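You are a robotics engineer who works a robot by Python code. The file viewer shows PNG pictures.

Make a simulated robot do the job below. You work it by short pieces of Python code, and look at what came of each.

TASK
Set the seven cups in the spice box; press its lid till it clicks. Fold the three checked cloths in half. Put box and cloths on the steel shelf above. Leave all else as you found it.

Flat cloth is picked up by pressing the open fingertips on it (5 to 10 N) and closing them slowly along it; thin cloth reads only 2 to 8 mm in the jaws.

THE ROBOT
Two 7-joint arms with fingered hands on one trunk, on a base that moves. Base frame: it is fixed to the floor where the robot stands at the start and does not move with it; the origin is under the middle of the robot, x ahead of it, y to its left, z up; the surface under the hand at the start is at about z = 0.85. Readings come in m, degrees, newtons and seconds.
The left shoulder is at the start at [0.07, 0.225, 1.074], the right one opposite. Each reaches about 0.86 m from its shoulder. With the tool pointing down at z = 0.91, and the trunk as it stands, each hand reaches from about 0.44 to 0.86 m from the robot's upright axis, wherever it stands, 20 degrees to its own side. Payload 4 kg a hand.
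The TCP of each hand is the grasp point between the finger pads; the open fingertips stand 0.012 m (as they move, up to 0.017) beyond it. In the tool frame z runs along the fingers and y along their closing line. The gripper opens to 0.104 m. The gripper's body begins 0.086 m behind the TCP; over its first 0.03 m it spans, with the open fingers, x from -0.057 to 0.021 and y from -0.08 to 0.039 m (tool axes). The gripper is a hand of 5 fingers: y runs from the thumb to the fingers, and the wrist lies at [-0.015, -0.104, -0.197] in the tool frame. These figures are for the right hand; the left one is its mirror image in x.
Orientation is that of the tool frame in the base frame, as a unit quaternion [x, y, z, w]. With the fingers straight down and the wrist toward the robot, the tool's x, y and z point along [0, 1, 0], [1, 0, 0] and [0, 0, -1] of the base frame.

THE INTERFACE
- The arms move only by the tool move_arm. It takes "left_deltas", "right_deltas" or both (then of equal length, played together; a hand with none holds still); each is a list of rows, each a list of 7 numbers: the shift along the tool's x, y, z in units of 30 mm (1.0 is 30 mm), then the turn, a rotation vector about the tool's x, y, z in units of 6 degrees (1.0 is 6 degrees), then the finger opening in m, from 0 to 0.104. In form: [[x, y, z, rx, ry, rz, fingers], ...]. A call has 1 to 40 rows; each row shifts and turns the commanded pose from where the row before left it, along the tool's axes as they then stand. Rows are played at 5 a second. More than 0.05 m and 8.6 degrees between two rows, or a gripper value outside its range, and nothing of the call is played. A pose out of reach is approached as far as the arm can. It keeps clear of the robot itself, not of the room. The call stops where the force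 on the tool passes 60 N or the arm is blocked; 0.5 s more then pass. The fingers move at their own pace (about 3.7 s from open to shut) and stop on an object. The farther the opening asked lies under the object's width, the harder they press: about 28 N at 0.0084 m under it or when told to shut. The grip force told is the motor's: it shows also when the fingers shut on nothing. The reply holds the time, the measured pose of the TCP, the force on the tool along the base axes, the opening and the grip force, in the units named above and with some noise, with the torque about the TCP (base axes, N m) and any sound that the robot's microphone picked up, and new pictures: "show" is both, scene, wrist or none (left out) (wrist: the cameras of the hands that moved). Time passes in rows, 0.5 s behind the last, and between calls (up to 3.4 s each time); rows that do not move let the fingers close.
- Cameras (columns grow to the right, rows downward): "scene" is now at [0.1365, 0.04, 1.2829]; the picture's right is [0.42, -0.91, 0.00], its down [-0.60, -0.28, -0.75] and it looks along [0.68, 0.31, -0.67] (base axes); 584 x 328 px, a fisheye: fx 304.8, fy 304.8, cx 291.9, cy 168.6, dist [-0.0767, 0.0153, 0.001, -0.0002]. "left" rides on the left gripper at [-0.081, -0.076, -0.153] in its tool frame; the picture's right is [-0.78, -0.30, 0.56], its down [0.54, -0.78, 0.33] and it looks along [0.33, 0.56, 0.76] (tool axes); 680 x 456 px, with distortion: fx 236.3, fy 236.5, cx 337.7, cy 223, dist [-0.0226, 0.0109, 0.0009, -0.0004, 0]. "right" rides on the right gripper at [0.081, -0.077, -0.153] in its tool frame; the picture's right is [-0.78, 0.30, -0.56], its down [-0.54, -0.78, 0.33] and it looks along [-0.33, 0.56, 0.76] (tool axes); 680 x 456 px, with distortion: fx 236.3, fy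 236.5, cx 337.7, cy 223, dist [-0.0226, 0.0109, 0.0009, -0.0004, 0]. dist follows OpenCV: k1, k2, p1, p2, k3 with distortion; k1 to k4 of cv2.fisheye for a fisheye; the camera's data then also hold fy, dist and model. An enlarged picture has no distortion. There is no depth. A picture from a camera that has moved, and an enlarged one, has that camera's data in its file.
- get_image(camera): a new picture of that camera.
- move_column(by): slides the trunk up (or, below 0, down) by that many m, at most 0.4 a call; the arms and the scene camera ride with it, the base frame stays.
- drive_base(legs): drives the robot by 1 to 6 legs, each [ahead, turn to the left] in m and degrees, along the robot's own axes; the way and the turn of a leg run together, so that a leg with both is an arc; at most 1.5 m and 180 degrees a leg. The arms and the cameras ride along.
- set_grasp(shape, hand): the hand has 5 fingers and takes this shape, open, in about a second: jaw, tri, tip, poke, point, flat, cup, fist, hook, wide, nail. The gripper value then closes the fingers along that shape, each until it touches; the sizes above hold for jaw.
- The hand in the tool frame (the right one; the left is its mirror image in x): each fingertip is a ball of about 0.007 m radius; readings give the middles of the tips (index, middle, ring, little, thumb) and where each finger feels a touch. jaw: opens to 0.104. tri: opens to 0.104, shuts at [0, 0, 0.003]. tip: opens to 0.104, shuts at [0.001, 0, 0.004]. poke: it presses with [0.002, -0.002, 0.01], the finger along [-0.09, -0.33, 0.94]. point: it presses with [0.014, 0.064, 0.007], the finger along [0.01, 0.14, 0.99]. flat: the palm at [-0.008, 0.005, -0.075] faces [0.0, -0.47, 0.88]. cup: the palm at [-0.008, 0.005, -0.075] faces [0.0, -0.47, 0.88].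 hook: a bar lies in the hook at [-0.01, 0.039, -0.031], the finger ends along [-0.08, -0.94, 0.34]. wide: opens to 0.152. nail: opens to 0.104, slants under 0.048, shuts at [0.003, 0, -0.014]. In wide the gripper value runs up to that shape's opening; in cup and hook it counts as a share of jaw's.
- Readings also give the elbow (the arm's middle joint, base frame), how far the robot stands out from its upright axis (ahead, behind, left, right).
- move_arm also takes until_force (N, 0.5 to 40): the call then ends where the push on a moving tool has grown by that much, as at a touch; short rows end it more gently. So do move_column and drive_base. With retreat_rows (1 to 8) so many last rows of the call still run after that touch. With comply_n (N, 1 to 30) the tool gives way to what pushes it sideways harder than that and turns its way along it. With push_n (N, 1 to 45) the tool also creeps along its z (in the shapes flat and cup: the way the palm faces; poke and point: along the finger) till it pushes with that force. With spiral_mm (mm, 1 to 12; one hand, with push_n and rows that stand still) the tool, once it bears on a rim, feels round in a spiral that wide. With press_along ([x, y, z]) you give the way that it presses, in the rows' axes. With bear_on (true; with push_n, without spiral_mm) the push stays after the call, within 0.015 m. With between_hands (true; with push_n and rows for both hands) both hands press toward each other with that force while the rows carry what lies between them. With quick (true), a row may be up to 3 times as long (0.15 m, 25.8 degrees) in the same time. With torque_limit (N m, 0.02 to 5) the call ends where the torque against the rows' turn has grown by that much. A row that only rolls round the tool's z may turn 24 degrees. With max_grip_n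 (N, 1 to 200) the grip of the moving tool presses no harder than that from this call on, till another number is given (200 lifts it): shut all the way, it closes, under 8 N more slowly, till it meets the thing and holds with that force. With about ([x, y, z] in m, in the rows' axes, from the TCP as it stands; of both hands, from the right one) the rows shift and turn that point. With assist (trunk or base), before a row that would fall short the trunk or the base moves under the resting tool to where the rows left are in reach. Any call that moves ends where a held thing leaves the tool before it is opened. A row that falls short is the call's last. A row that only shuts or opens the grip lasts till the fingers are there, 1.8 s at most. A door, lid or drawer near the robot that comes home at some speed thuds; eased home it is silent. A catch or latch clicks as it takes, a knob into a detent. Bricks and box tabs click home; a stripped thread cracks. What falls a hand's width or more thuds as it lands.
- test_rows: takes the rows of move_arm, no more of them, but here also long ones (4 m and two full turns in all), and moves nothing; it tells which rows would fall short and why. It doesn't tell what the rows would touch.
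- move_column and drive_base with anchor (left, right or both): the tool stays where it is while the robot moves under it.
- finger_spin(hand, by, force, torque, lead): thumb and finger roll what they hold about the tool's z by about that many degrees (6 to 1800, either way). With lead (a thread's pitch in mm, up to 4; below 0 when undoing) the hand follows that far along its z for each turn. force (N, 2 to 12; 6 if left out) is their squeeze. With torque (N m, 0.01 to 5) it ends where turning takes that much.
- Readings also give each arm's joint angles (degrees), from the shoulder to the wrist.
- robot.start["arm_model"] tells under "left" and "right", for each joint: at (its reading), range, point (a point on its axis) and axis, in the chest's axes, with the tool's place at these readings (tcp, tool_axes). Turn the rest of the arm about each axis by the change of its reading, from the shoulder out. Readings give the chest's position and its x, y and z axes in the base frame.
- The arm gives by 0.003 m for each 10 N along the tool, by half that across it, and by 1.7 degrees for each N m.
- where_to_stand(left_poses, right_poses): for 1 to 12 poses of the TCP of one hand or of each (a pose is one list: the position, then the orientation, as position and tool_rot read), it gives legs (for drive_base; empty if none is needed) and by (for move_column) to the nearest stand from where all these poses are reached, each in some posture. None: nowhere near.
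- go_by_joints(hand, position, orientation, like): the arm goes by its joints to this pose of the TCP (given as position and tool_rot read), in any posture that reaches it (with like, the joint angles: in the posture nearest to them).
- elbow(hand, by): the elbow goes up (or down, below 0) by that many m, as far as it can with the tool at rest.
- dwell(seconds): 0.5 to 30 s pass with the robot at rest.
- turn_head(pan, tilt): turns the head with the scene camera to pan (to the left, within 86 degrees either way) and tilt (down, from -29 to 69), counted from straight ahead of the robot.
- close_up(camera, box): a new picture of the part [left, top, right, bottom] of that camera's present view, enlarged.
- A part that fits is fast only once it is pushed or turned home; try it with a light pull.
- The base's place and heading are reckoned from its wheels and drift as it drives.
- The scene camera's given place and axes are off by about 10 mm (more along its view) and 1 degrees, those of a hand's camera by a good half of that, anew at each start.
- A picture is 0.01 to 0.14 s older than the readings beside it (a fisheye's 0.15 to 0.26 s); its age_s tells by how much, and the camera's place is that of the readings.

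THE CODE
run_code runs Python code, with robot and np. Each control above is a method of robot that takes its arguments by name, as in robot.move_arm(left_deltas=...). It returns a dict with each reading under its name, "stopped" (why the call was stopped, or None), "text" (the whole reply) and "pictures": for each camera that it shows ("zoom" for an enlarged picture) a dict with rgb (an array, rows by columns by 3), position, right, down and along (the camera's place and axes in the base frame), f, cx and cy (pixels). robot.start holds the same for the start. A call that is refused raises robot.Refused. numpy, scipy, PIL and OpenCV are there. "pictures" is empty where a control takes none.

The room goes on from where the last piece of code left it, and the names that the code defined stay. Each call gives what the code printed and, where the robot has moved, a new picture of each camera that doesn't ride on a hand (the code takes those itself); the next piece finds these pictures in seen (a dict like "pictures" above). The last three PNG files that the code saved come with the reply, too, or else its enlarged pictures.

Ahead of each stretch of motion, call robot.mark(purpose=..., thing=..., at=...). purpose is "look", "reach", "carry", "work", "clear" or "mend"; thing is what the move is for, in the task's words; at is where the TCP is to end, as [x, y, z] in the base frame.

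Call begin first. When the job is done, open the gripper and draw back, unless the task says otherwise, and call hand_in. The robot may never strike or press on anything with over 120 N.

Request:
begin()

```text
The code runs in /workdir/runs/start0.
clock: 0.0
left_position: [0.3741, 0.4115, 1.002]
left_tool_rot: [0.707, 0.707, 0.0, 0.0]
left_ft_force: [0.0, 0.0, 0.0]
left_ft_torque: [0.0, 0.0, 0.0]
left_grip_width: 0.1037
left_gripper_force: 0.1
left_shape: jaw
left_fingertips: [[-0.0068, 0.0579, 0.0038], [0.0106, 0.0592, 0.0044], [0.0274, 0.06, -0.0005], [0.0433, 0.0569, -0.0193], [-0.0002, -0.0594, 0.0016]]
left_joint angles: [-17.0, 75.0, 55.5, 129.4, 83.6, -95.9, 26.8]
left_elbow: [0.061, 0.548, 1.005]
right_position: [0.3035, -0.0304, 1.0885]
right_tool_rot: [0.706, 0.708, 0.001, 0.002]
right_ft_force: [0.0, 0.0, 0.0]
right_ft_torque: [0.0, 0.0, 0.0]
right_grip_width: 0.1037
right_gripper_force: 0.1
right_shape: jaw
right_fingertips: [[0.0062, 0.0587, 0.0033], [-0.0111, 0.059, 0.0037], [-0.0283, 0.0595, 0.0003], [-0.0431, 0.0566, -0.019], [0.0007, -0.0584, 0.002]]
right_joint angles: [129.0, 22.9, -71.9, 130.4, 103.7, -103.1, 109.2]
right_elbow: [0.308, -0.336, 1.275]
trunk travel left (down, up): [-0.569, 0.371]
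robot x, y, heading: [-0.0009, -0.0006, 0.1]
stands out: [0.45, 0.27, 0.62, 0.41]
chest position: [0.0001, 0.0002, 1.0742]
chest axes: [[1.0, 0.0, -0.0001], [0.0, 1.0, -0.0002], [0.0001, 0.0002, 1.0]]
head pan, tilt: [24.7, 41.7]
at 0 s; pictures: scene
```

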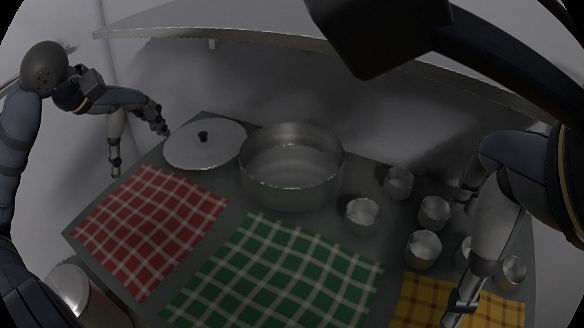

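```python
import numpy as np, cv2, json
from PIL import Image
print({k:(v if k not in('pictures','text') else '...') for k,v in robot.start.items()})
def save(p,name,scale=1):
    im=Image.fromarray(p['rgb'])
    if scale!=1: im=im.resize((im.width*scale,im.height*scale),Image.LANCZOS)
    im.save(name)
for c in ['scene','left','right']:
    r=robot.get_image(camera=c)
    p=r['pictures'][c]
    print(c,{k:v for k,v in p.items() if k!='rgb'})
    save(p,f'{c}0.png',2)
```

```text
{'stopped': None, 'text': '...', 'clock': 0.0, 'left_position': [0.3741, 0.4115, 1.002], 'left_tool_rot': [0.707, 0.707, 0.0, 0.0], 'left_ft_force': [0.0, 0.0, 0.0], 'left_ft_torque': [0.0, 0.0, 0.0], 'left_grip_width': 0.1037, 'left_gripper_force': 0.1, 'left_shape': 'jaw', 'left_fingertips': [[-0.0068, 0.0579, 0.0038], [0.0106, 0.0592, 0.0044], [0.0274, 0.06, -0.0005], [0.0433, 0.0569, -0.0193], [-0.0002, -0.0594, 0.0016]], 'left_joint angles': [-17.0, 75.0, 55.5, 129.4, 83.6, -95.9, 26.8], 'left_elbow': [0.061, 0.548, 1.005], 'right_position': [0.3035, -0.0304, 1.0885], 'right_tool_rot': [0.706, 0.708, 0.001, 0.002], 'right_ft_force': [0.0, 0.0, 0.0], 'right_ft_torque': [0.0, 0.0, 0.0], 'right_grip_width': 0.1037, 'right_gripper_force': 0.1, 'right_shape': 'jaw', 'right_fingertips': [[0.0062, 0.0587, 0.0033], [-0.0111, 0.059, 0.0037], [-0.0283, 0.0595, 0.0003], [-0.0431, 0.0566, -0.019], [0.0007, -0.0584, 0.002]], 'right_joint angles': [129.0, 22.9, -71.9, 130.4, 103.7, -103.1, 109.2], 'right_elbow': [0.308, -0.336, 1.275], 'trunk travel left (down, up)': [-0.569, 0.371], 'robot x, y, heading': [-0.0009, -0.0006, 0.1], 'stands out': [0.45, 0.27, 0.62, 0.41], 'chest position': [0.0001, 0.0002, 1.0742], 'chest axes': [[1.0, 0.0, -0.0001], [0.0, 1.0, -0.0002], [0.0001, 0.0002, 1.0]], 'head pan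, tilt': [24.7, 41.7], 'pictures': '...', 'arm_model': {'left': {'at': [-17.01, 75.02, 55.46, 129.42, 83.6, -95.95, 26.8], 'range': [[-66.0, 170.0], [-23.0, 147.0], [-147.0, 147.0], [2.0, 144.0], [-164.0, 164.0], [-115.0, 115.0], [-172.0, 172.0]], 'point': [[0.0699, 0.1548, 0.0001], [0.0699, 0.2248, 0.0001], [0.0624, 0.3205, -0.0243], [0.0604, 0.5479, -0.0695], [0.1332, 0.521, -0.0046], [0.2695, 0.4263, 0.1254], [0.3026, 0.4263, 0.0815]], 'axis': [[0.0, -1.0, -0.0002], [0.9563, 0.0, -0.2924], [0.0756, -0.9661, 0.247], [0.6276, -0.1464, -0.7646], [-0.6466, 0.449, -0.6167], [-0.361, -0.8923, -0.2712], [-0.6014, 0.0005, 0.7989]], 'slides': [False, False, False, False, False, False, False], 'tcp': [0.3739, 0.4112, -0.0719], 'tool_axes': [[0.0008, 1.0, 0.0], [1.0, -0.0008, -0.0005], [-0.0005, 0.0, -1.0]]}, 'right': {'at': [129.01, 22.88, -71.94, 130.37, 103.67, -103.07, 109.17], 'range': [[-66.0, 170.0], [-23.0, 147.0], [-147.0, 147.0], [2.0, 144.0], [-164.0, 164.0], [-115.0, 115.0], [-172.0, 172.0]], 'point': [[0.0699, -0.1552, 0.0], [0.0699, -0.2252, 0.0], [0.1407, -0.2637, 0.0575], [0.3079, -0.336, 0.2009], [0.281, -0.2394, 0.2144], [0.198, -0.0456, 0.2113], [0.2313, -0.0456, 0.1675]], 'axis': [[0.0, -1.0, -0.0002], [0.6296, 0.0001, -0.7769], [0.7158, -0.389, 0.58], [-0.6922, -0.2857, 0.6627], [-0.3935, 0.9192, -0.0147], [0.7514, 0.3308, 0.571], [0.605, 0.0002, -0.7962]], 'slides': [False, False, False, False, False, False, False], 'tcp': [0.3032, -0.0307, 0.0145], 'tool_axes': [[-0.0021, 1.0, -0.0014], [1.0, 0.0021, 0.004], [0.004, -0.0014, -1.0]]}}}
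scene {'position': array([0.1365, 0.04  , 1.2829]), 'right': array([ 4.184e-01, -9.083e-01,  1.000e-04]), 'down': array([-0.6042, -0.2784, -0.7466]), 'along': array([ 0.6782,  0.3123, -0.6652]), 'f': 304.8, 'cx': 291.9, 'cy': 168.6, 'fy': 304.8, 'dist': array([-0.0767,  0.0153,  0.001 , -0.0002]), 'model': 'fisheye', 'age_s': 0.195}
left {'position': array([0.2974, 0.3296, 1.1541]), 'right': array([-0.2979, -0.7759, -0.5562]), 'down': array([-0.7761,  0.5361, -0.3321]), 'along': array([ 0.5559,  0.3327, -0.7618]), 'f': 236.3, 'cx': 337.7, 'cy': 223.0, 'fy': 236.5, 'dist': array([-0.0226,  0.0109,  0.0009, -0.0004,  0.    ]), 'model': 'radial', 'age_s': 0.075}
right {'position': array([0.2259, 0.0516, 1.2412]), 'right': array([ 0.2947, -0.7749,  0.5593]), 'down': array([-0.7751, -0.5362, -0.3344]), 'along': array([ 0.5589, -0.3349, -0.7585]), 'f': 236.3, 'cx': 337.7, 'cy': 223.0, 'fy': 236.5, 'dist': array([-0.0226,  0.0109,  0.0009, -0.0004,  0.    ]), 'model': 'radial', 'age_s': 0.083}
at 0 s; pictures: scene0.png, left0.png, right0.png
```

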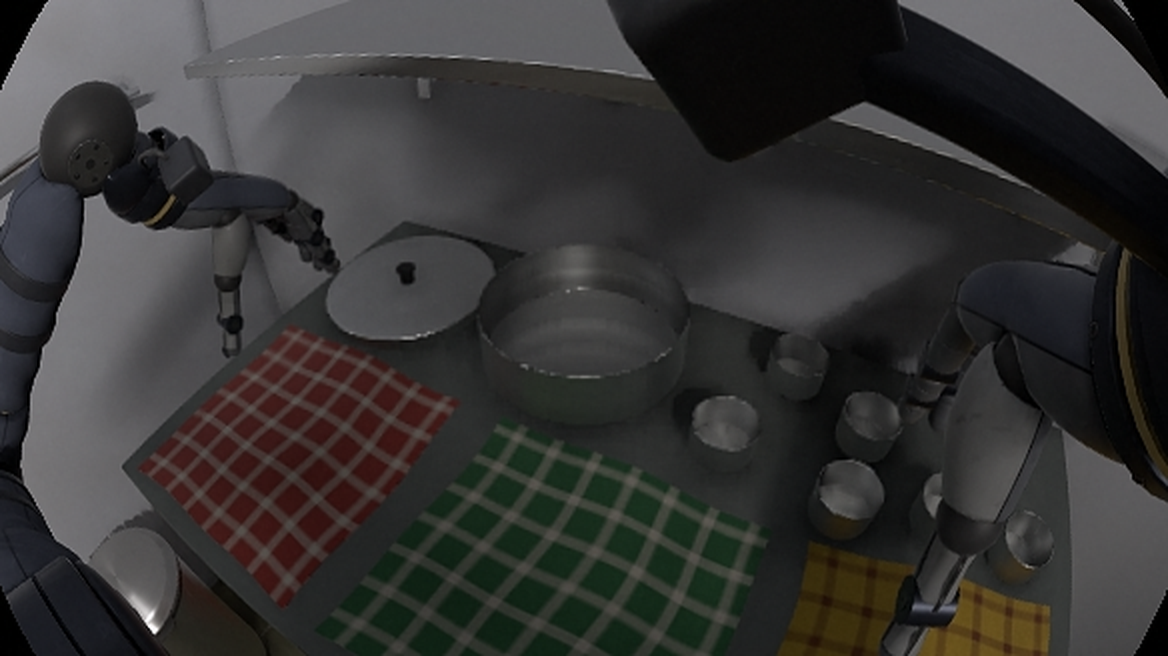

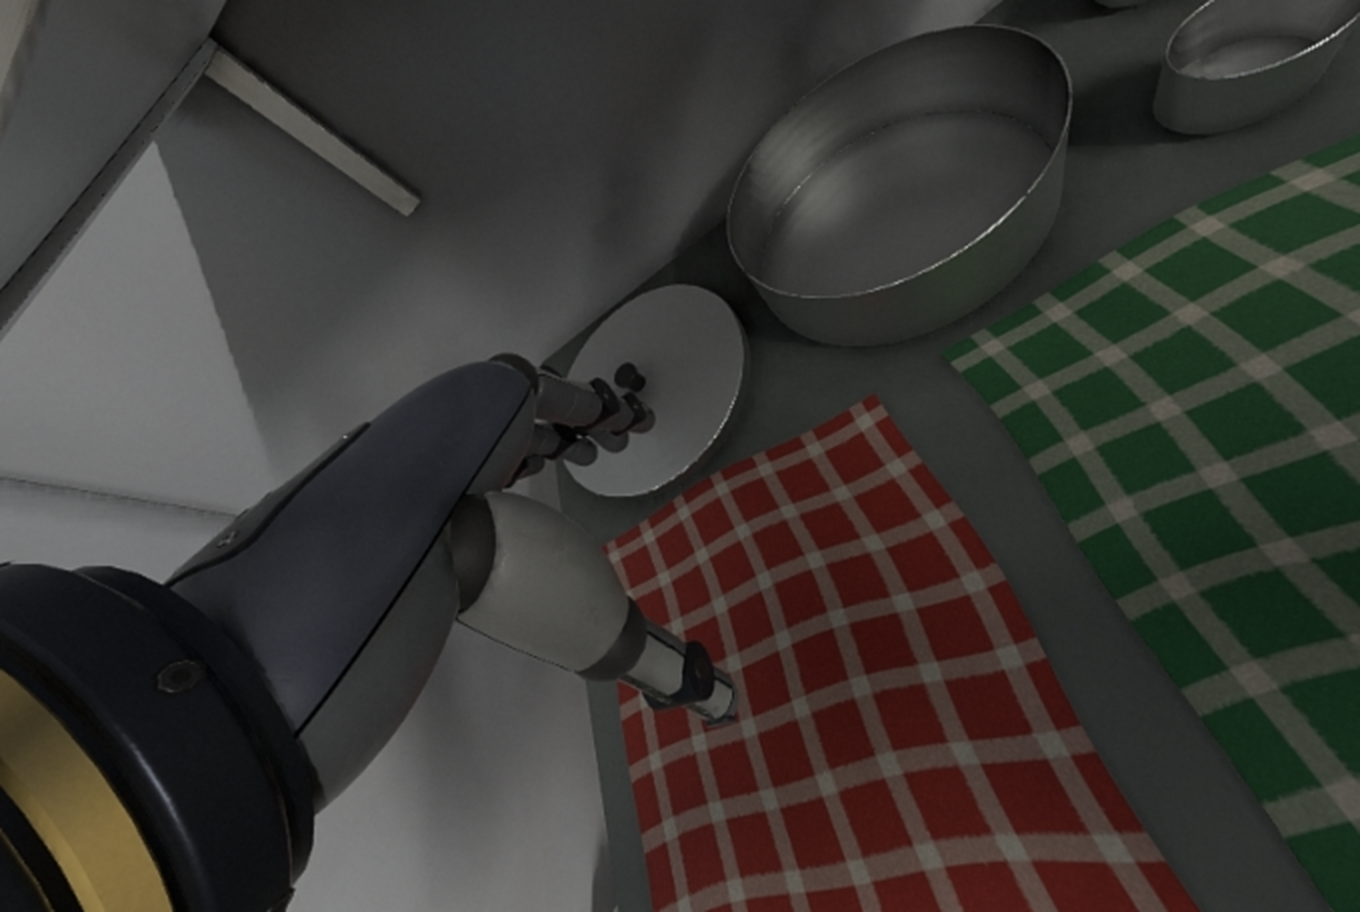

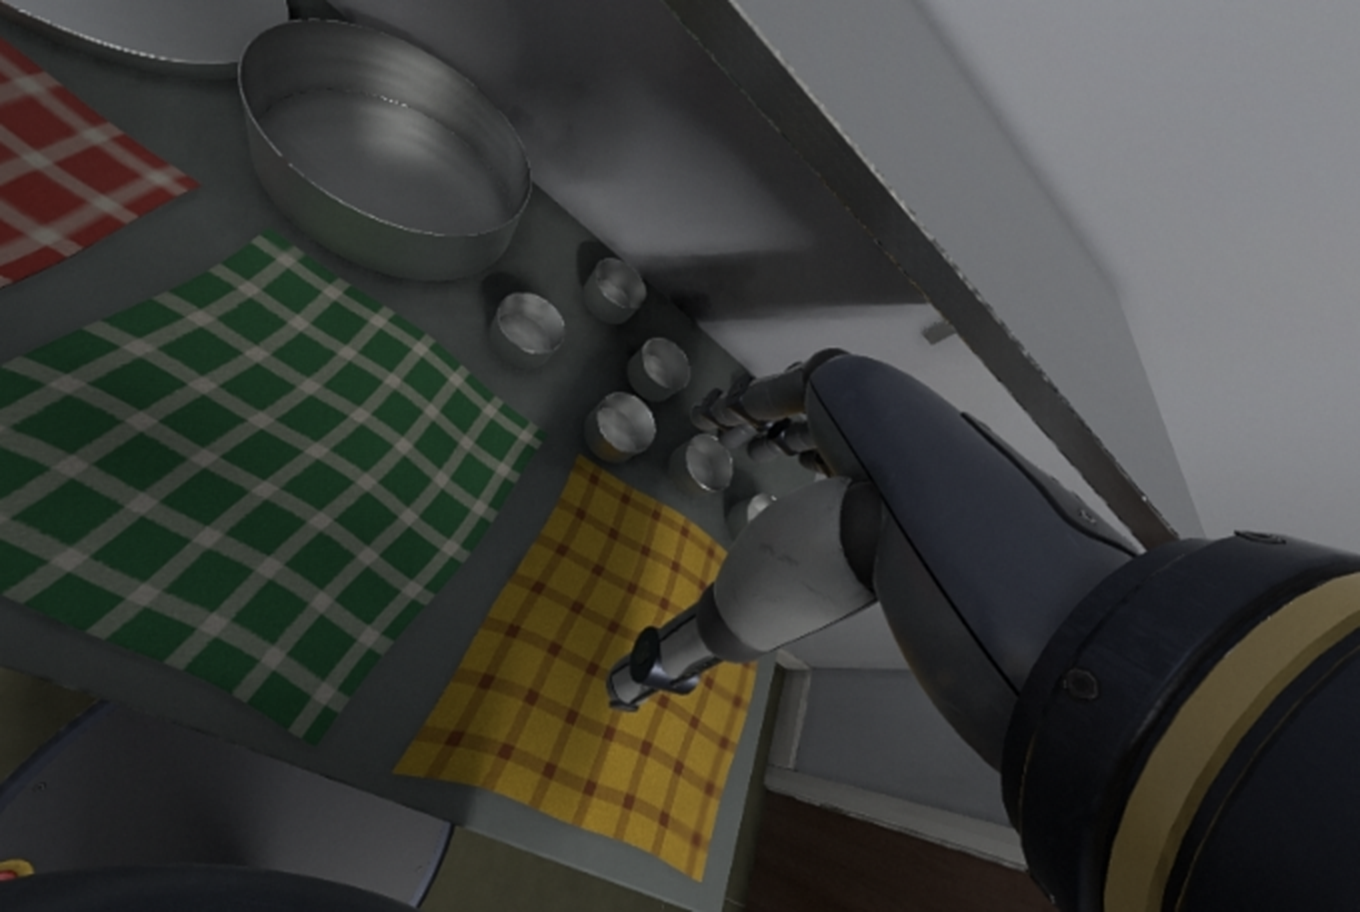

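```python
from scipy.spatial.transform import Rotation as Rot
def camR(p):
    R=np.stack([p['right'],p['down'],p['along']],1).astype(float)
    u,s,vt=np.linalg.svd(R); return u@vt
def proj(p,P):
    P=np.atleast_2d(np.asarray(P,float)); c=(P-np.asarray(p['position']))@camR(p)
    fy=p.get('fy',p['f']); m=p.get('model',None)
    z=np.where(np.abs(c[:,2])<1e-9,1e-9,c[:,2])
    x=c[:,0]/z;y=c[:,1]/z
    if m=='fisheye':
        r=np.hypot(c[:,0],c[:,1])+1e-12; th=np.arctan2(r,c[:,2]);k=p['dist']
        td=th*(1+k[0]*th**2+k[1]*th**4+k[2]*th**6+k[3]*th**8)
        x=c[:,0]/r*td;y=c[:,1]/r*td
    elif m is not None and 'dist' in p:
        k=p['dist'];r2=x*x+y*y;rad=1+k[0]*r2+k[1]*r2**2+k[4]*r2**3
        x,y=x*rad+2*k[2]*x*y+k[3]*(r2+2*x*x),y*rad+k[2]*(r2+2*y*y)+2*k[3]*x*y
    uv=np.stack([p['f']*x+p['cx'],fy*y+p['cy']],1)
    uv[c[:,2]<=0.0]=-1e4
    return uv
def ray(p,uv):
    uv=np.atleast_2d(np.asarray(uv,float));fy=p.get('fy',p['f']);m=p.get('model',None)
    x=(uv[:,0]-p['cx'])/p['f'];y=(uv[:,1]-p['cy'])/fy
    if m=='fisheye':
        td=np.hypot(x,y)+1e-12;th=td.copy();k=p['dist']
        for i in range(30): th=td/(1+k[0]*th**2+k[1]*th**4+k[2]*th**6+k[3]*th**8)
        d=np.stack([x/td*np.sin(th),y/td*np.sin(th),np.cos(th)],1)
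    else:
        if m is not None and 'dist' in p:
            k=p['dist'];x0,y0=x.copy(),y.copy()
            for i in range(40):
                r2=x*x+y*y;rad=1+k[0]*r2+k[1]*r2**2+k[4]*r2**3
                x,y=(x0-2*k[2]*x*y-k[3]*(r2+2*x*x))/rad,(y0-k[2]*(r2+2*y*y)-2*k[3]*x*y)/rad
        d=np.stack([x,y,np.ones_like(x)],1);d/=np.linalg.norm(d,axis=1,keepdims=True)
    return d@camR(p).T
def onz(p,uv,z):
    d=ray(p,uv);o=np.asarray(p['position']);t=(z-o[2])/d[:,2]
    return o+d*t[:,None]
def tri(obs):
    A=np.zeros((3,3));b=np.zeros(3);L=[]
    for p,uv in obs:
        d=ray(p,uv)[0];M=np.eye(3)-np.outer(d,d);A+=M;b+=M@p['position'];L.append((M,p['position']))
    X=np.linalg.solve(A,b)
    return X,[float(np.linalg.norm(M@(X-o))) for M,o in L]
def gam(rgb,g=0.65): return (255*(rgb/255.)**g).astype(np.uint8)
def topdown(p,z,xr=(0.15,0.85),yr=(-0.5,0.7),res=0.001,grid=0.05,g=0.65):
    xs=np.arange(xr[1],xr[0],-res);ys=np.arange(yr[1],yr[0],-res)
    X,Y=np.meshgrid(xs,ys,indexing='ij')
    uv=proj(p,np.stack([X.ravel(),Y.ravel(),np.full(X.size,z)],1)).astype(np.float32)
    im=cv2.remap(gam(p['rgb'],g),uv[:,0].reshape(X.shape),uv[:,1].reshape(X.shape),cv2.INTER_CUBIC)
    if grid:
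        ov=im.copy()
        for x in np.arange(np.ceil(xr[0]/grid)*grid,xr[1],grid):
            r=int(round((xr[1]-x)/res));cv2.line(ov,(0,r),(im.shape[1],r),(0,255,255),1);cv2.putText(im,f'{x:.2f}',(2,r-2),0,0.4,(255,255,0),1);cv2.putText(ov,f'{x:.2f}',(2,r-2),0,0.4,(255,255,0),1)
        for y in np.arange(np.ceil(yr[0]/grid)*grid,yr[1],grid):
            c=int(round((yr[1]-y)/res));cv2.line(ov,(c,0),(c,im.shape[0]),(0,255,255),1);cv2.putText(im,f'{y:.2f}',(c+2,12),0,0.4,(255,255,0),1);cv2.putText(ov,f'{y:.2f}',(c+2,12),0,0.4,(255,255,0),1)
        im=cv2.addWeighted(im,0.75,ov,0.25,0)
    return im
def pic(c): return robot.get_image(camera=c)['pictures'][c]
def zoom(c,box): return robot.close_up(camera=c,box=box)['pictures']['zoom']
def sv(a,name): Image.fromarray(a).save(name)
P0={c:pic(c) for c in ['scene','left','right']}
S,L,R_=P0['scene'],P0['left'],P0['right']
print('red far right corner',tri([(S,(459/2,401/2)),(L,(875/2,395/2)),(R_,(199/2,184/2))]))
print('green far left',tri([(S,(499/2,424/2)),(L,(943/2,351/2)),(R_,(268/2,229/2))]))
print('green far right',tri([(S,(770/2,529/2)),(R_,(545/2,438/2))]))
print('red far left',tri([(S,(288/2,324/2)),(L,(604/2,548/2))]))
print('knob',tri([(S,(405/2,267/2)),(L,(627/2,372/2))]))
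for c in P0: sv(topdown(P0[c],0.85),f'td_{c}.png')
```

```text
red far right corner (array([0.45729532, 0.31415184, 0.84696134]), [0.012040446512554334, 0.004114062478070198, 0.007984248144405504])
green far left (array([0.45561151, 0.26575568, 0.84574052]), [0.016053417703850704, 0.006780664330136997, 0.00931003838662791])
green far right (array([ 0.49858149, -0.01035473,  0.73686925]), [0.00014435599803966907, 0.0001443559980396779])
red far left (array([0.43106942, 0.52410952, 0.89676283]), [0.013833468481813445, 0.013833468481813348])
knob (array([0.55017945, 0.44914537, 0.91079074]), [0.007520680797679275, 0.007520680797679244])
at 0 s; pictures: td_scene.png, td_left.png, td_right.png
```

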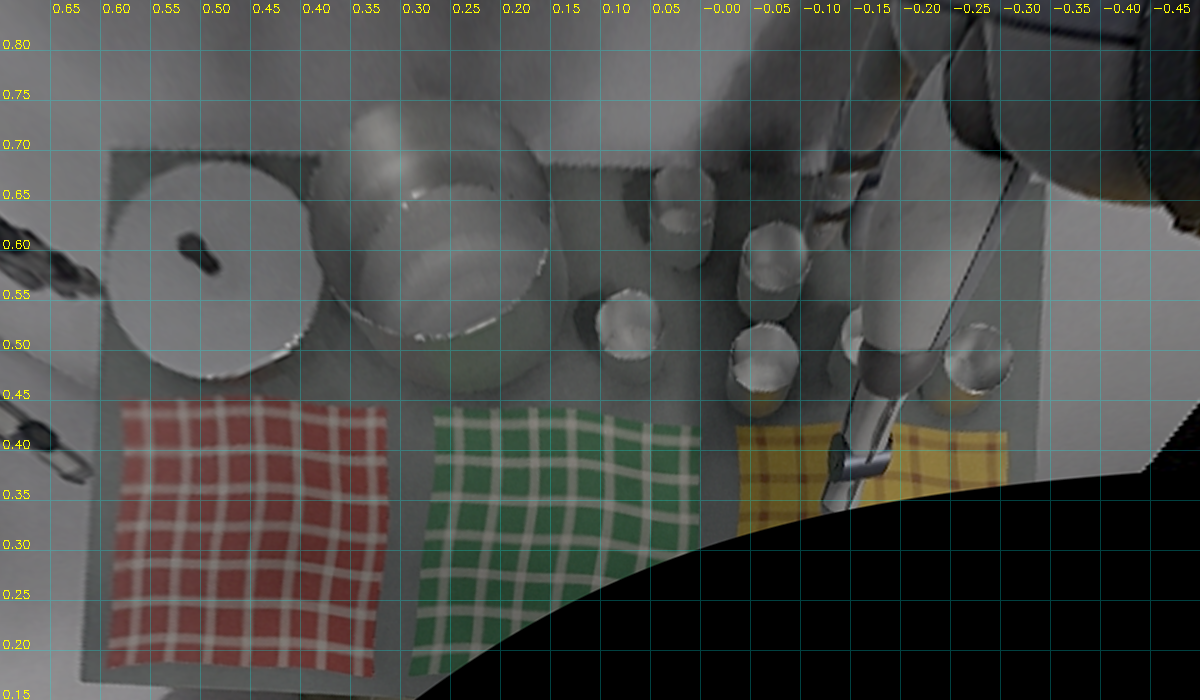

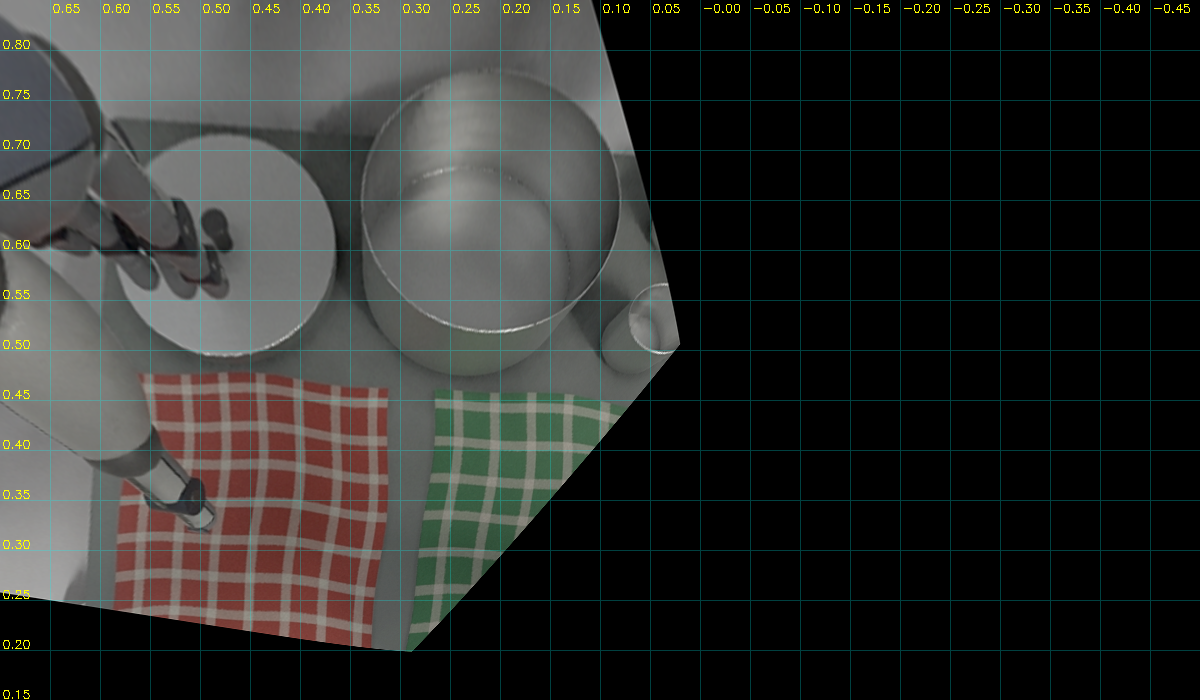

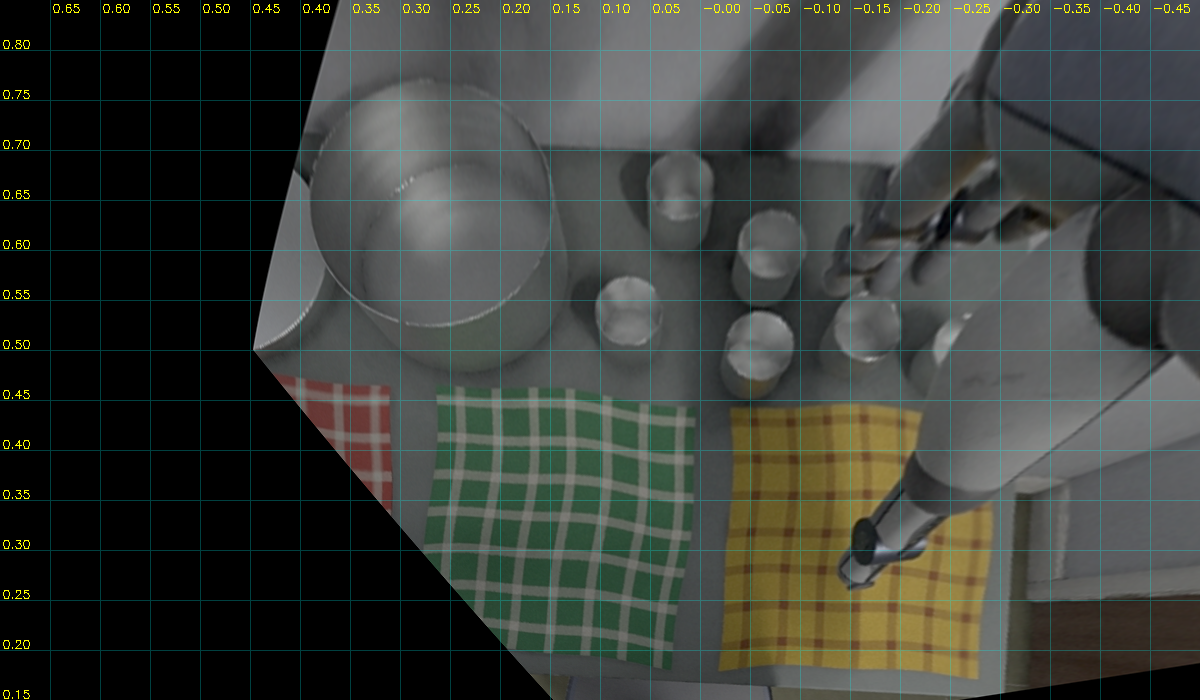

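```python
Z={}
Z['s_shelf']=zoom('scene',[60,0,320,146]); sv(gam(Z['s_shelf']['rgb']),'a.png')
Z['r_cups']=zoom('right',[230,110,410,280]); sv(gam(Z['r_cups']['rgb']),'b.png')
Z['l_lid']=zoom('left',[260,120,400,260]); sv(gam(Z['l_lid']['rgb']),'c.png')
for k in Z: print(k,Z[k]['rgb'].shape,{a:b for a,b in Z[k].items() if a!='rgb'})
```

```text
s_shelf (584, 584, 3) {'position': array([0.1365, 0.04  , 1.2829]), 'right': array([ 4.184e-01, -9.083e-01,  1.000e-04]), 'down': array([-0.6042, -0.2784, -0.7466]), 'along': array([ 0.6782,  0.3123, -0.6652]), 'f': 426.2, 'cx': 538.5, 'cy': 503.4, 'age_s': 0.195}
r_cups (455, 680, 3) {'position': array([0.2259, 0.0516, 1.2412]), 'right': array([ 0.2947, -0.7749,  0.5593]), 'down': array([-0.7751, -0.5362, -0.3344]), 'along': array([ 0.5589, -0.3349, -0.7585]), 'f': 629.0, 'cx': 387.4, 'cy': 303.3, 'age_s': 0.083}
l_lid (455, 680, 3) {'position': array([0.2974, 0.3296, 1.1541]), 'right': array([-0.2979, -0.7759, -0.5562]), 'down': array([-0.7761,  0.5361, -0.3321]), 'along': array([ 0.5559,  0.3327, -0.7618]), 'f': 765.4, 'cx': 364.9, 'cy': 335.5, 'age_s': 0.075}
at 0 s; pictures: a.png, b.png, c.png
```

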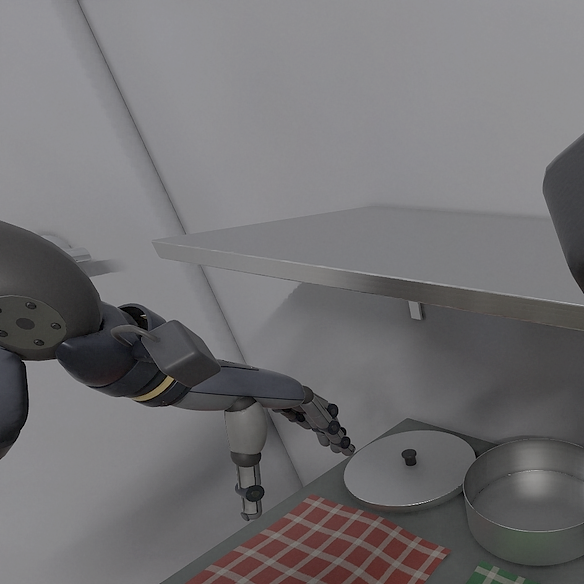

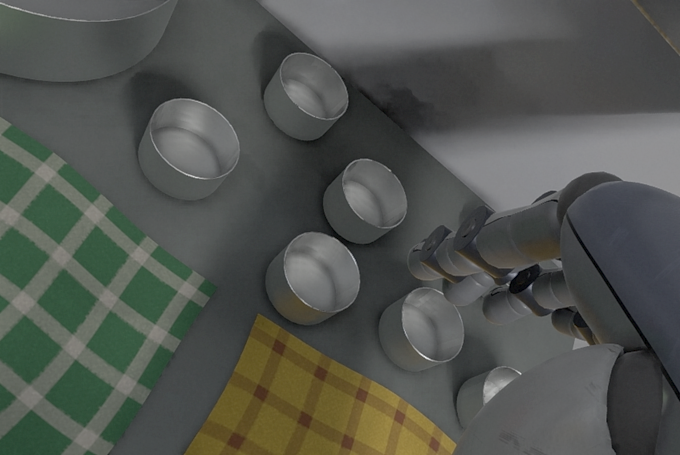

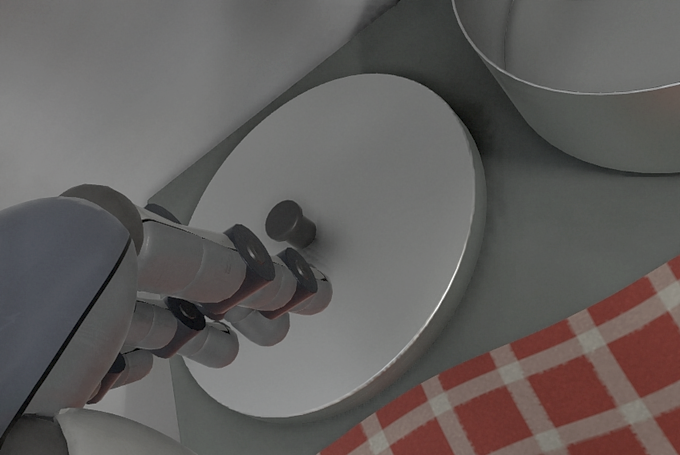

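```python
Z['l_shelf']=zoom('left',[0,0,260,200]); sv(gam(Z['l_shelf']['rgb']),'a.png')
Z['r_shelf']=zoom('right',[320,0,680,300]); sv(gam(Z['r_shelf']['rgb']),'b.png')
Z['s_right']=zoom('scene',[380,20,584,200]); sv(gam(Z['s_right']['rgb']),'c.png')
```

```text
at 0 s; pictures: a.png, b.png, c.png
```

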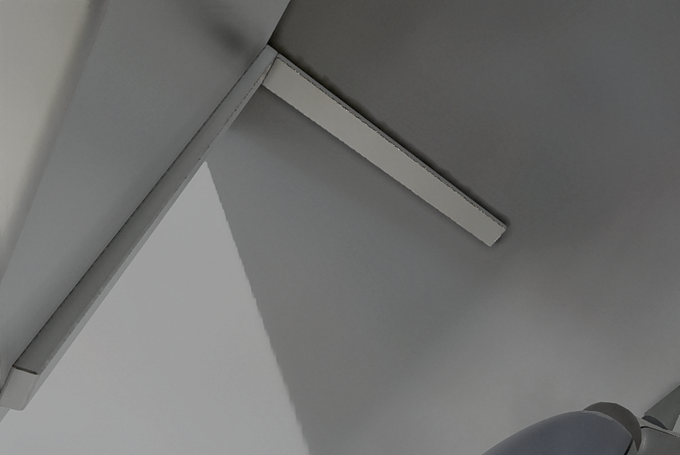

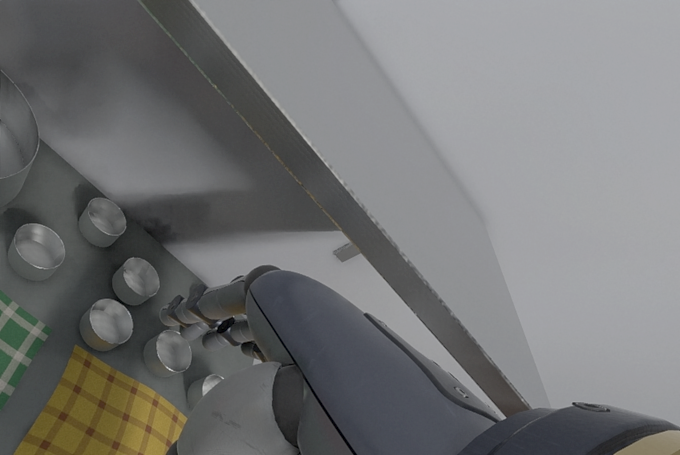

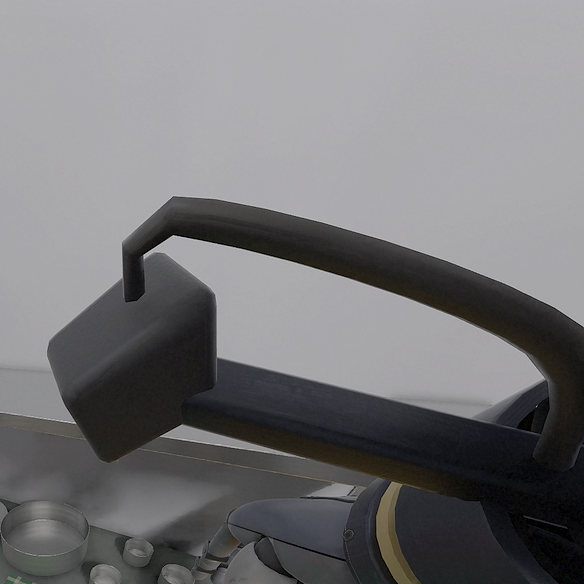

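```python
def onplane(p,uv,n,d0):
    d=ray(p,uv);o=np.asarray(p['position']);n=np.asarray(n);t=(d0-o@n)/(d@n);return o+d*t[:,None]
# wall line from hand cams
w=np.vstack([onz(L,[(545/2,360/2),(722/2,222/2)],0.85),onz(R_,[(535/2,184/2),(750/2,372/2)],0.85)])
print(w); cf=np.polyfit(w[:,1],w[:,0],1);print(cf,np.degrees(np.arctan(cf[0])))
n=np.array([1,-cf[0],0]);d0=cf[1]
print('left: back corner underside',onplane(Z['l_shelf'],[(268,43),(278,54),(507,226)],n,d0))
print('right: back top edge',onplane(Z['r_shelf'],[(335,0),(485,222)],n,d0))
print('scene back top',onplane(Z['s_shelf'],[(365,207),(545,217),(418,319)],n,d0))
for z in (1.17,1.18,1.19,1.20):
    print(z,'front top edge R',onz(Z['r_shelf'],[(190,0),(345,187),(528,405)],z).round(3).tolist(),'S',onz(Z['s_shelf'],[(153,241),(584,303)],z).round(3).tolist())
print(tri([(Z['s_shelf'],(160,258)),(Z['l_shelf'],(22,411))]))
```

```text
[[ 0.73057325  0.57930519  0.85      ]
 [ 0.71105761  0.32971415  0.85      ]
 [ 0.70428575  0.15566305  0.85      ]
 [ 0.68631741 -0.18487445  0.85      ]]
[0.05648076 0.69563545] 3.2326746728115188
left: back corner underside [[0.72424331 0.50650629 1.17680699]
 [0.72433311 0.50809628 1.17222346]
 [0.72428654 0.50727163 1.04679265]]
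right: back top edge [[ 0.69436171 -0.0225517   1.19470592]
 [ 0.67771195 -0.31733818  1.19282609]]
scene back top [[0.72949717 0.59952669 1.18958711]
 [0.71237558 0.29638648 1.19655943]
 [0.72584171 0.53480619 1.03732653]]
1.17 front top edge R [[0.481, 0.068, 1.17], [0.472, -0.073, 1.17], [0.46, -0.354, 1.17]] S [[0.505, 0.757, 1.17], [0.498, 0.164, 1.17]]
1.18 front top edge R [[0.445, 0.066, 1.18], [0.438, -0.056, 1.18], [0.427, -0.297, 1.18]] S [[0.473, 0.693, 1.18], [0.466, 0.153, 1.18]]
1.19 front top edge R [[0.409, 0.063, 1.19], [0.403, -0.038, 1.19], [0.394, -0.24, 1.19]] S [[0.44, 0.63, 1.19], [0.434, 0.142, 1.19]]
1.2 front top edge R [[0.373, 0.061, 1.2], [0.368, -0.021, 1.2], [0.361, -0.183, 1.2]] S [[0.407, 0.566, 1.2], [0.402, 0.131, 1.2]]
(array([0.37175111, 0.45314383, 1.18373156]), [0.029924135146847573, 0.02992413514684759])
at 0 s; pictures: none, as the robot has not moved
```

```python
def zoomat(c,P,half,base=None):
    p=base or pic(c); uv=proj(p,P)[0]; H,W=p['rgb'].shape[:2]
    hx=half; hy=half*H/W if c!='scene' else half
    l=max(0,uv[0]-hx);t=max(0,uv[1]-hy);r=min(W,uv[0]+hx);b=min(H,uv[1]+hy)
    return zoom(c,[int(l),int(t),int(r),int(b)])
Z['l_box']=zoom('left',[350,0,560,185]); sv(gam(Z['l_box']['rgb']),'a.png')
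Z['r_box']=zoom('right',[105,0,285,150]); sv(gam(Z['r_box']['rgb']),'b.png')
Z['s_cups']=zoom('scene',[335,160,535,300]); sv(gam(Z['s_cups']['rgb']),'c.png')
```

```text
at 0 s; pictures: a.png, b.png, c.png
```

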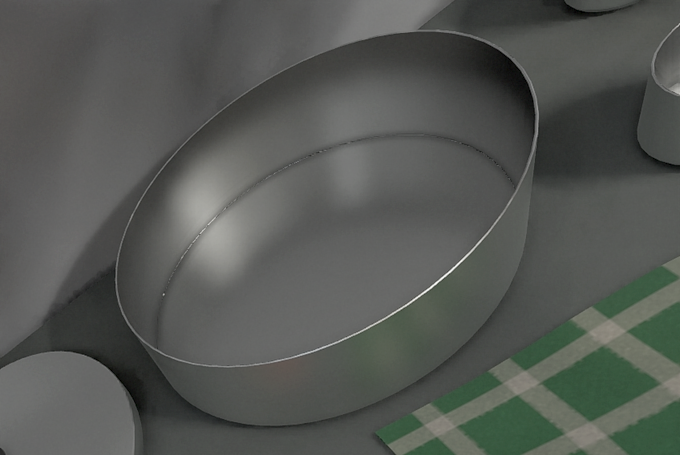

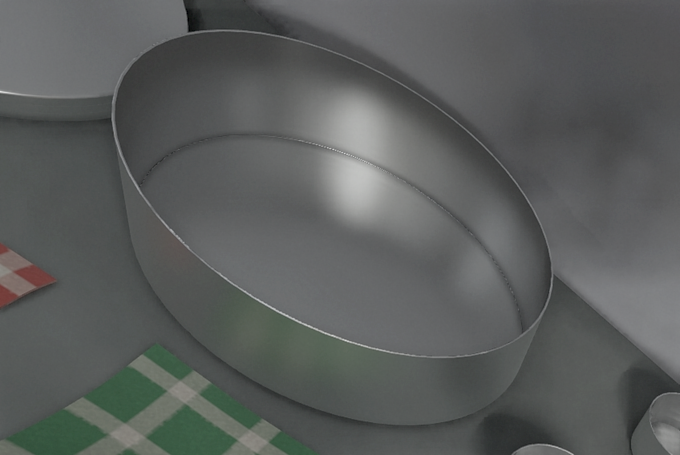

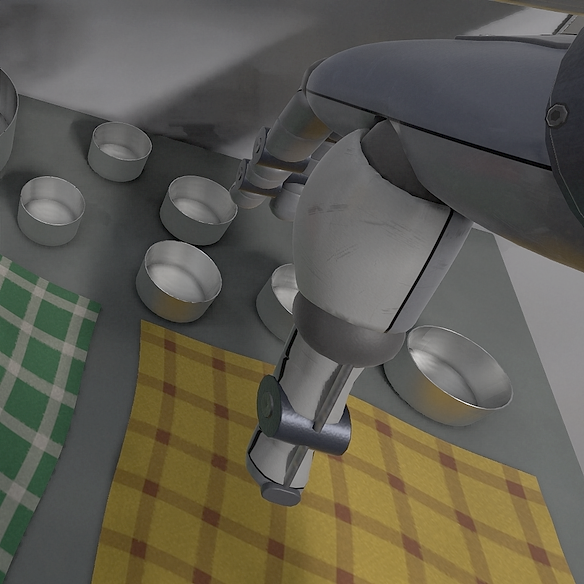

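```python
from scipy.optimize import least_squares
def cylfit(p,top,bot,z0=0.85,x0=None):
    def f(v):
        cx,cy,r,h=v
        a=onz(p,top,z0+h);b=onz(p,bot,z0)
        return np.r_[np.hypot(a[:,0]-cx,a[:,1]-cy)-r,np.hypot(b[:,0]-cx,b[:,1]-cy)-r]
    c=onz(p,top,z0+0.05).mean(0)
    s=least_squares(f,[c[0],c[1],0.05,0.05]);return s.x.round(4),np.abs(s.fun).max().round(4)
print('box L',cylfit(Z['l_box'],[(116,275),(150,183),(250,91),(340,45),(430,30),(510,60),(539,120),(510,205),(440,283),(340,343),(230,367),(150,348)],[(200,407),(275,426),(380,400),(460,348),(510,285)]))
print('box R',cylfit(Z['r_box'],[(112,115),(140,54),(215,30),(340,55),(450,117),(525,198),(553,275),(520,337),(440,357),(320,332),(210,268),(135,185)],[(150,285),(220,355),(320,410),(410,425),(480,408)]))
zc=Z['r_cups']
print(cylfit(zc,[(186,98),(149,130),(165,166),(205,180),(240,148),(222,114)],[(140,163),(160,190),(188,200),(210,195)]))
print(cylfit(zc,[(302,52),(279,75),(295,107),(327,120),(348,97),(332,65)],[(265,103),(280,130),(305,141)]))
print(cylfit(zc,[(366,158),(341,183),(355,217),(385,230),(407,205),(394,172)],[(323,207),(335,233),(362,244)]))
print(cylfit(zc,[(313,232),(283,262),(295,296),(327,311),(360,277),(345,244)],[(266,283),(278,312),(307,325)]))
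print(cylfit(zc,[(426,287),(402,315),(412,345),(440,362),(464,333),(452,302)],[(379,330),(390,358),(417,371)]))
zc=Z['s_cups']
print('scene',cylfit(zc,[(172,240),(143,260),(160,290),(195,303),(222,283),(205,253)],[(138,288),(155,312),(183,322)]))
print('scene',cylfit(zc,[(430,325),(407,345),(440,388),(488,409),(513,390),(480,345)],[(387,375),(420,412),(458,427)]))
```

```text
box L (array([0.5789, 0.2329, 0.1045, 0.0596]), np.float64(0.0018))
box R (array([0.5826, 0.2355, 0.1036, 0.0595]), np.float64(0.0013))
(array([0.5158, 0.0694, 0.0321, 0.0281]), np.float64(0.0017))
(array([0.6297, 0.0207, 0.0321, 0.031 ]), np.float64(0.0015))
(array([ 0.5754, -0.063 ,  0.0325,  0.0304]), np.float64(0.0014))
(array([ 0.4828, -0.0515,  0.0314,  0.0305]), np.float64(0.0011))
(array([ 0.5004, -0.1506,  0.0307,  0.0315]), np.float64(0.0007))
scene (array([ 0.4661, -0.058 ,  0.0323,  0.0299]), np.float64(0.0014))
scene (array([ 0.4641, -0.2545,  0.0318,  0.0332]), np.float64(0.0006))
at 0 s; pictures: none, as the robot has not moved
```

```python
AM=robot.start['arm_model']
def fk(hand,q,chest=(np.array([0,0,1.0742]),np.eye(3))):
    m=AM[hand];R=np.eye(3);t=np.zeros(3);pts=[];Rs=[]
    for i in range(7):
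        p=np.array(m['point'][i]);a=np.array(m['axis'][i]);a=a/np.linalg.norm(a)
        pts.append(R@p+t)
        Ri=Rot.from_rotvec(a*np.radians(q[i]-m['at'][i])).as_matrix()
        t=t+R@(p-Ri@p);R=R@Ri;Rs.append(R)
    tcp=R@np.array(m['tcp'])+t;T=R@np.array(m['tool_axes']).T
    c,C=chest
    return np.array(pts)@C.T+c,C@tcp+c,C@T
qL=AM['left']['at'];qR=AM['right']['at']
print(fk('right',qL))
for s in np.linspace(0,1,9):
    q=np.array(qR)*(1-s)+np.array(qL)*s
    pts,tcp,T=fk('right',q);print(round(s,2),'elbow',pts[3].round(3),'wrist',pts[5].round(3),'tcp',tcp.round(3),T[:,2].round(2))
zz=zoom('scene',[0,20,130,150]);Z['s_lw']=zz
im=gam(zz['rgb']).copy()
pts,tcp,T=fk('left',qL)
for P in list(pts[3:])+[tcp]:
    uv=proj(zz,P)[0];cv2.circle(im,(int(uv[0]),int(uv[1])),3,(255,0,0),-1)
w=pts[5];d=w-zz['position'];d/=np.linalg.norm(d);e1=np.cross(d,[0,0,1]);e1/=np.linalg.norm(e1);e2=np.cross(d,e1)
for r in (0.04,0.05):
    uv=proj(zz,[w+r*(np.cos(a)*e1+np.sin(a)*e2) for a in np.linspace(0,6.283,60)])
    cv2.polylines(im,[uv.astype(np.int32)],True,(0,255,0),1)
sv(im,'a.png')
```

```text
(array([[ 0.0699    , -0.1552    ,  1.0742    ],
       [ 0.06990782, -0.22519999,  1.07417439],
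       [ 0.06252628, -0.32083042,  1.04964942],
       [ 0.06062385, -0.54819576,  1.00439379],
       [ 0.13344587, -0.52130499,  1.069288  ],
       [ 0.26973941, -0.42663258,  1.1993582 ],
       [ 0.30282387, -0.4266138 ,  1.15539518]]), array([ 0.37405662, -0.41157329,  1.0020971 ]), array([[-7.85195284e-04,  1.00000978e+00, -4.86576676e-04],
       [ 1.00000287e+00,  7.79668275e-04,  1.30905632e-04],
       [ 1.39686828e-04, -4.83535093e-04, -1.00000885e+00]]))
0.0 elbow [ 0.308 -0.336  1.275] wrist [ 0.198 -0.046  1.286] tcp [ 0.303 -0.031  1.089] [ 0. -0. -1.]
0.12 elbow [ 0.342 -0.373  1.19 ] wrist [ 0.237 -0.102  1.299] tcp [ 0.308 -0.03   1.099] [-0.15  0.19 -0.97]
0.25 elbow [ 0.344 -0.408  1.102] wrist [ 0.28 -0.17  1.29] tcp [ 0.331 -0.054  1.106] [-0.23  0.37 -0.9 ]
0.38 elbow [ 0.315 -0.442  1.024] wrist [ 0.312 -0.242  1.262] tcp [ 0.364 -0.101  1.097] [-0.23  0.51 -0.83]
0.5 elbow [ 0.263 -0.472  0.968] wrist [ 0.324 -0.31   1.226] tcp [ 0.391 -0.164  1.071] [-0.17  0.58 -0.8 ]
0.62 elbow [ 0.199 -0.498  0.94 ] wrist [ 0.315 -0.367  1.196] tcp [ 0.403 -0.235  1.038] [-0.08  0.56 -0.82]
0.75 elbow [ 0.137 -0.52   0.941] wrist [ 0.296 -0.406  1.182] tcp [ 0.398 -0.306  1.011] [-0.01  0.45 -0.89]
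0.88 elbow [ 0.088 -0.537  0.965] wrist [ 0.277 -0.426  1.185] tcp [ 0.384 -0.367  0.998] [ 0.01  0.25 -0.97]
1.0 elbow [ 0.061 -0.548  1.004] wrist [ 0.27  -0.427  1.199] tcp [ 0.374 -0.412  1.002] [-0.  0. -1.]
at 0 s; pictures: a.png
```

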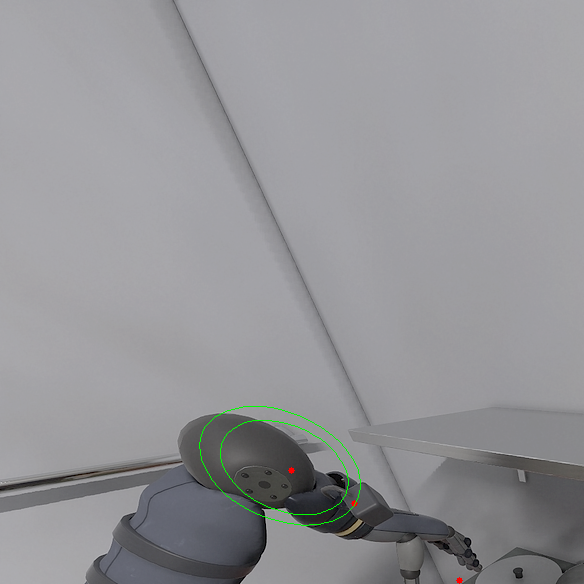

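```python
import time,datetime
def capture(c,nx=4,ny=4,box=None):
    p=pic(c);H,W=p['rgb'].shape[:2];l,t,r,b=box or (0,0,W,H);T=[]
    for i in range(nx):
        for j in range(ny):
            bx=[max(0,int(l+(r-l)*i/nx-4)),max(0,int(t+(b-t)*j/ny-4)),min(W,int(l+(r-l)*(i+1)/nx+4)),min(H,int(t+(b-t)*(j+1)/ny+4))]
            try: T.append(zoom(c,bx))
            except Exception as e: print('tile',bx,e)
    return {'cam':c,'base':p,'tiles':T}
def sample(cap,P,g=0.65,fix=None):
    sh=P.shape[:-1];P=P.reshape(-1,3);out=np.zeros((len(P),3),np.uint8);best=np.zeros(len(P))
    for t in [cap['base']]+cap['tiles']:
        tt=fix(t) if fix else t
        uv=proj(tt,P);H,W=t['rgb'].shape[:2]
        ok=(uv[:,0]>=0)&(uv[:,0]<=W-1)&(uv[:,1]>=0)&(uv[:,1]<=H-1)&(t['f']>best)
        if not ok.any(): continue
        m=uv.astype(np.float32).reshape(sh+(2,))
        im=cv2.remap(gam(t['rgb'],g),m[...,0],m[...,1],cv2.INTER_LINEAR).reshape(-1,3)
        out[ok]=im[ok];best[ok]=t['f']
    return out.reshape(sh+(3,))
def tdown(cap,z,xr=(0.13,0.78),yr=(-0.4,0.66),res=0.0008,grid=0.05,g=0.65,fix=None):
    xs=np.arange(xr[1],xr[0],-res);ys=np.arange(yr[1],yr[0],-res)
    X,Y=np.meshgrid(xs,ys,indexing='ij')
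    im=sample(cap,np.stack([X,Y,np.full(X.shape,z)],-1),g,fix)
    if grid:
        ov=im.copy()
        for x in np.arange(np.ceil(xr[0]/grid)*grid,xr[1],grid):
            r=int(round((xr[1]-x)/res));cv2.line(ov,(0,r),(im.shape[1],r),(0,255,255),1)
            for k in (im,ov): cv2.putText(k,f'{x:.2f}',(2,r-2),0,0.4,(255,255,0),1)
        for y in np.arange(np.ceil(yr[0]/grid)*grid,yr[1],grid):
            c=int(round((yr[1]-y)/res));cv2.line(ov,(c,0),(c,im.shape[0]),(0,255,255),1)
            for k in (im,ov): cv2.putText(k,f'{y:.2f}',(c+2,12),0,0.4,(255,255,0),1)
        im=cv2.addWeighted(im,0.8,ov,0.2,0)
    return im
t0=time.time()
C0={'scene':capture('scene',5,3),'left':capture('left'),'right':capture('right')}
print(time.time()-t0)
for c in C0: sv(tdown(C0[c],0.85),f'td_{c}.png')
```

```text
51.40309715270996
at 0 s; pictures: td_scene.png, td_left.png, td_right.png
```

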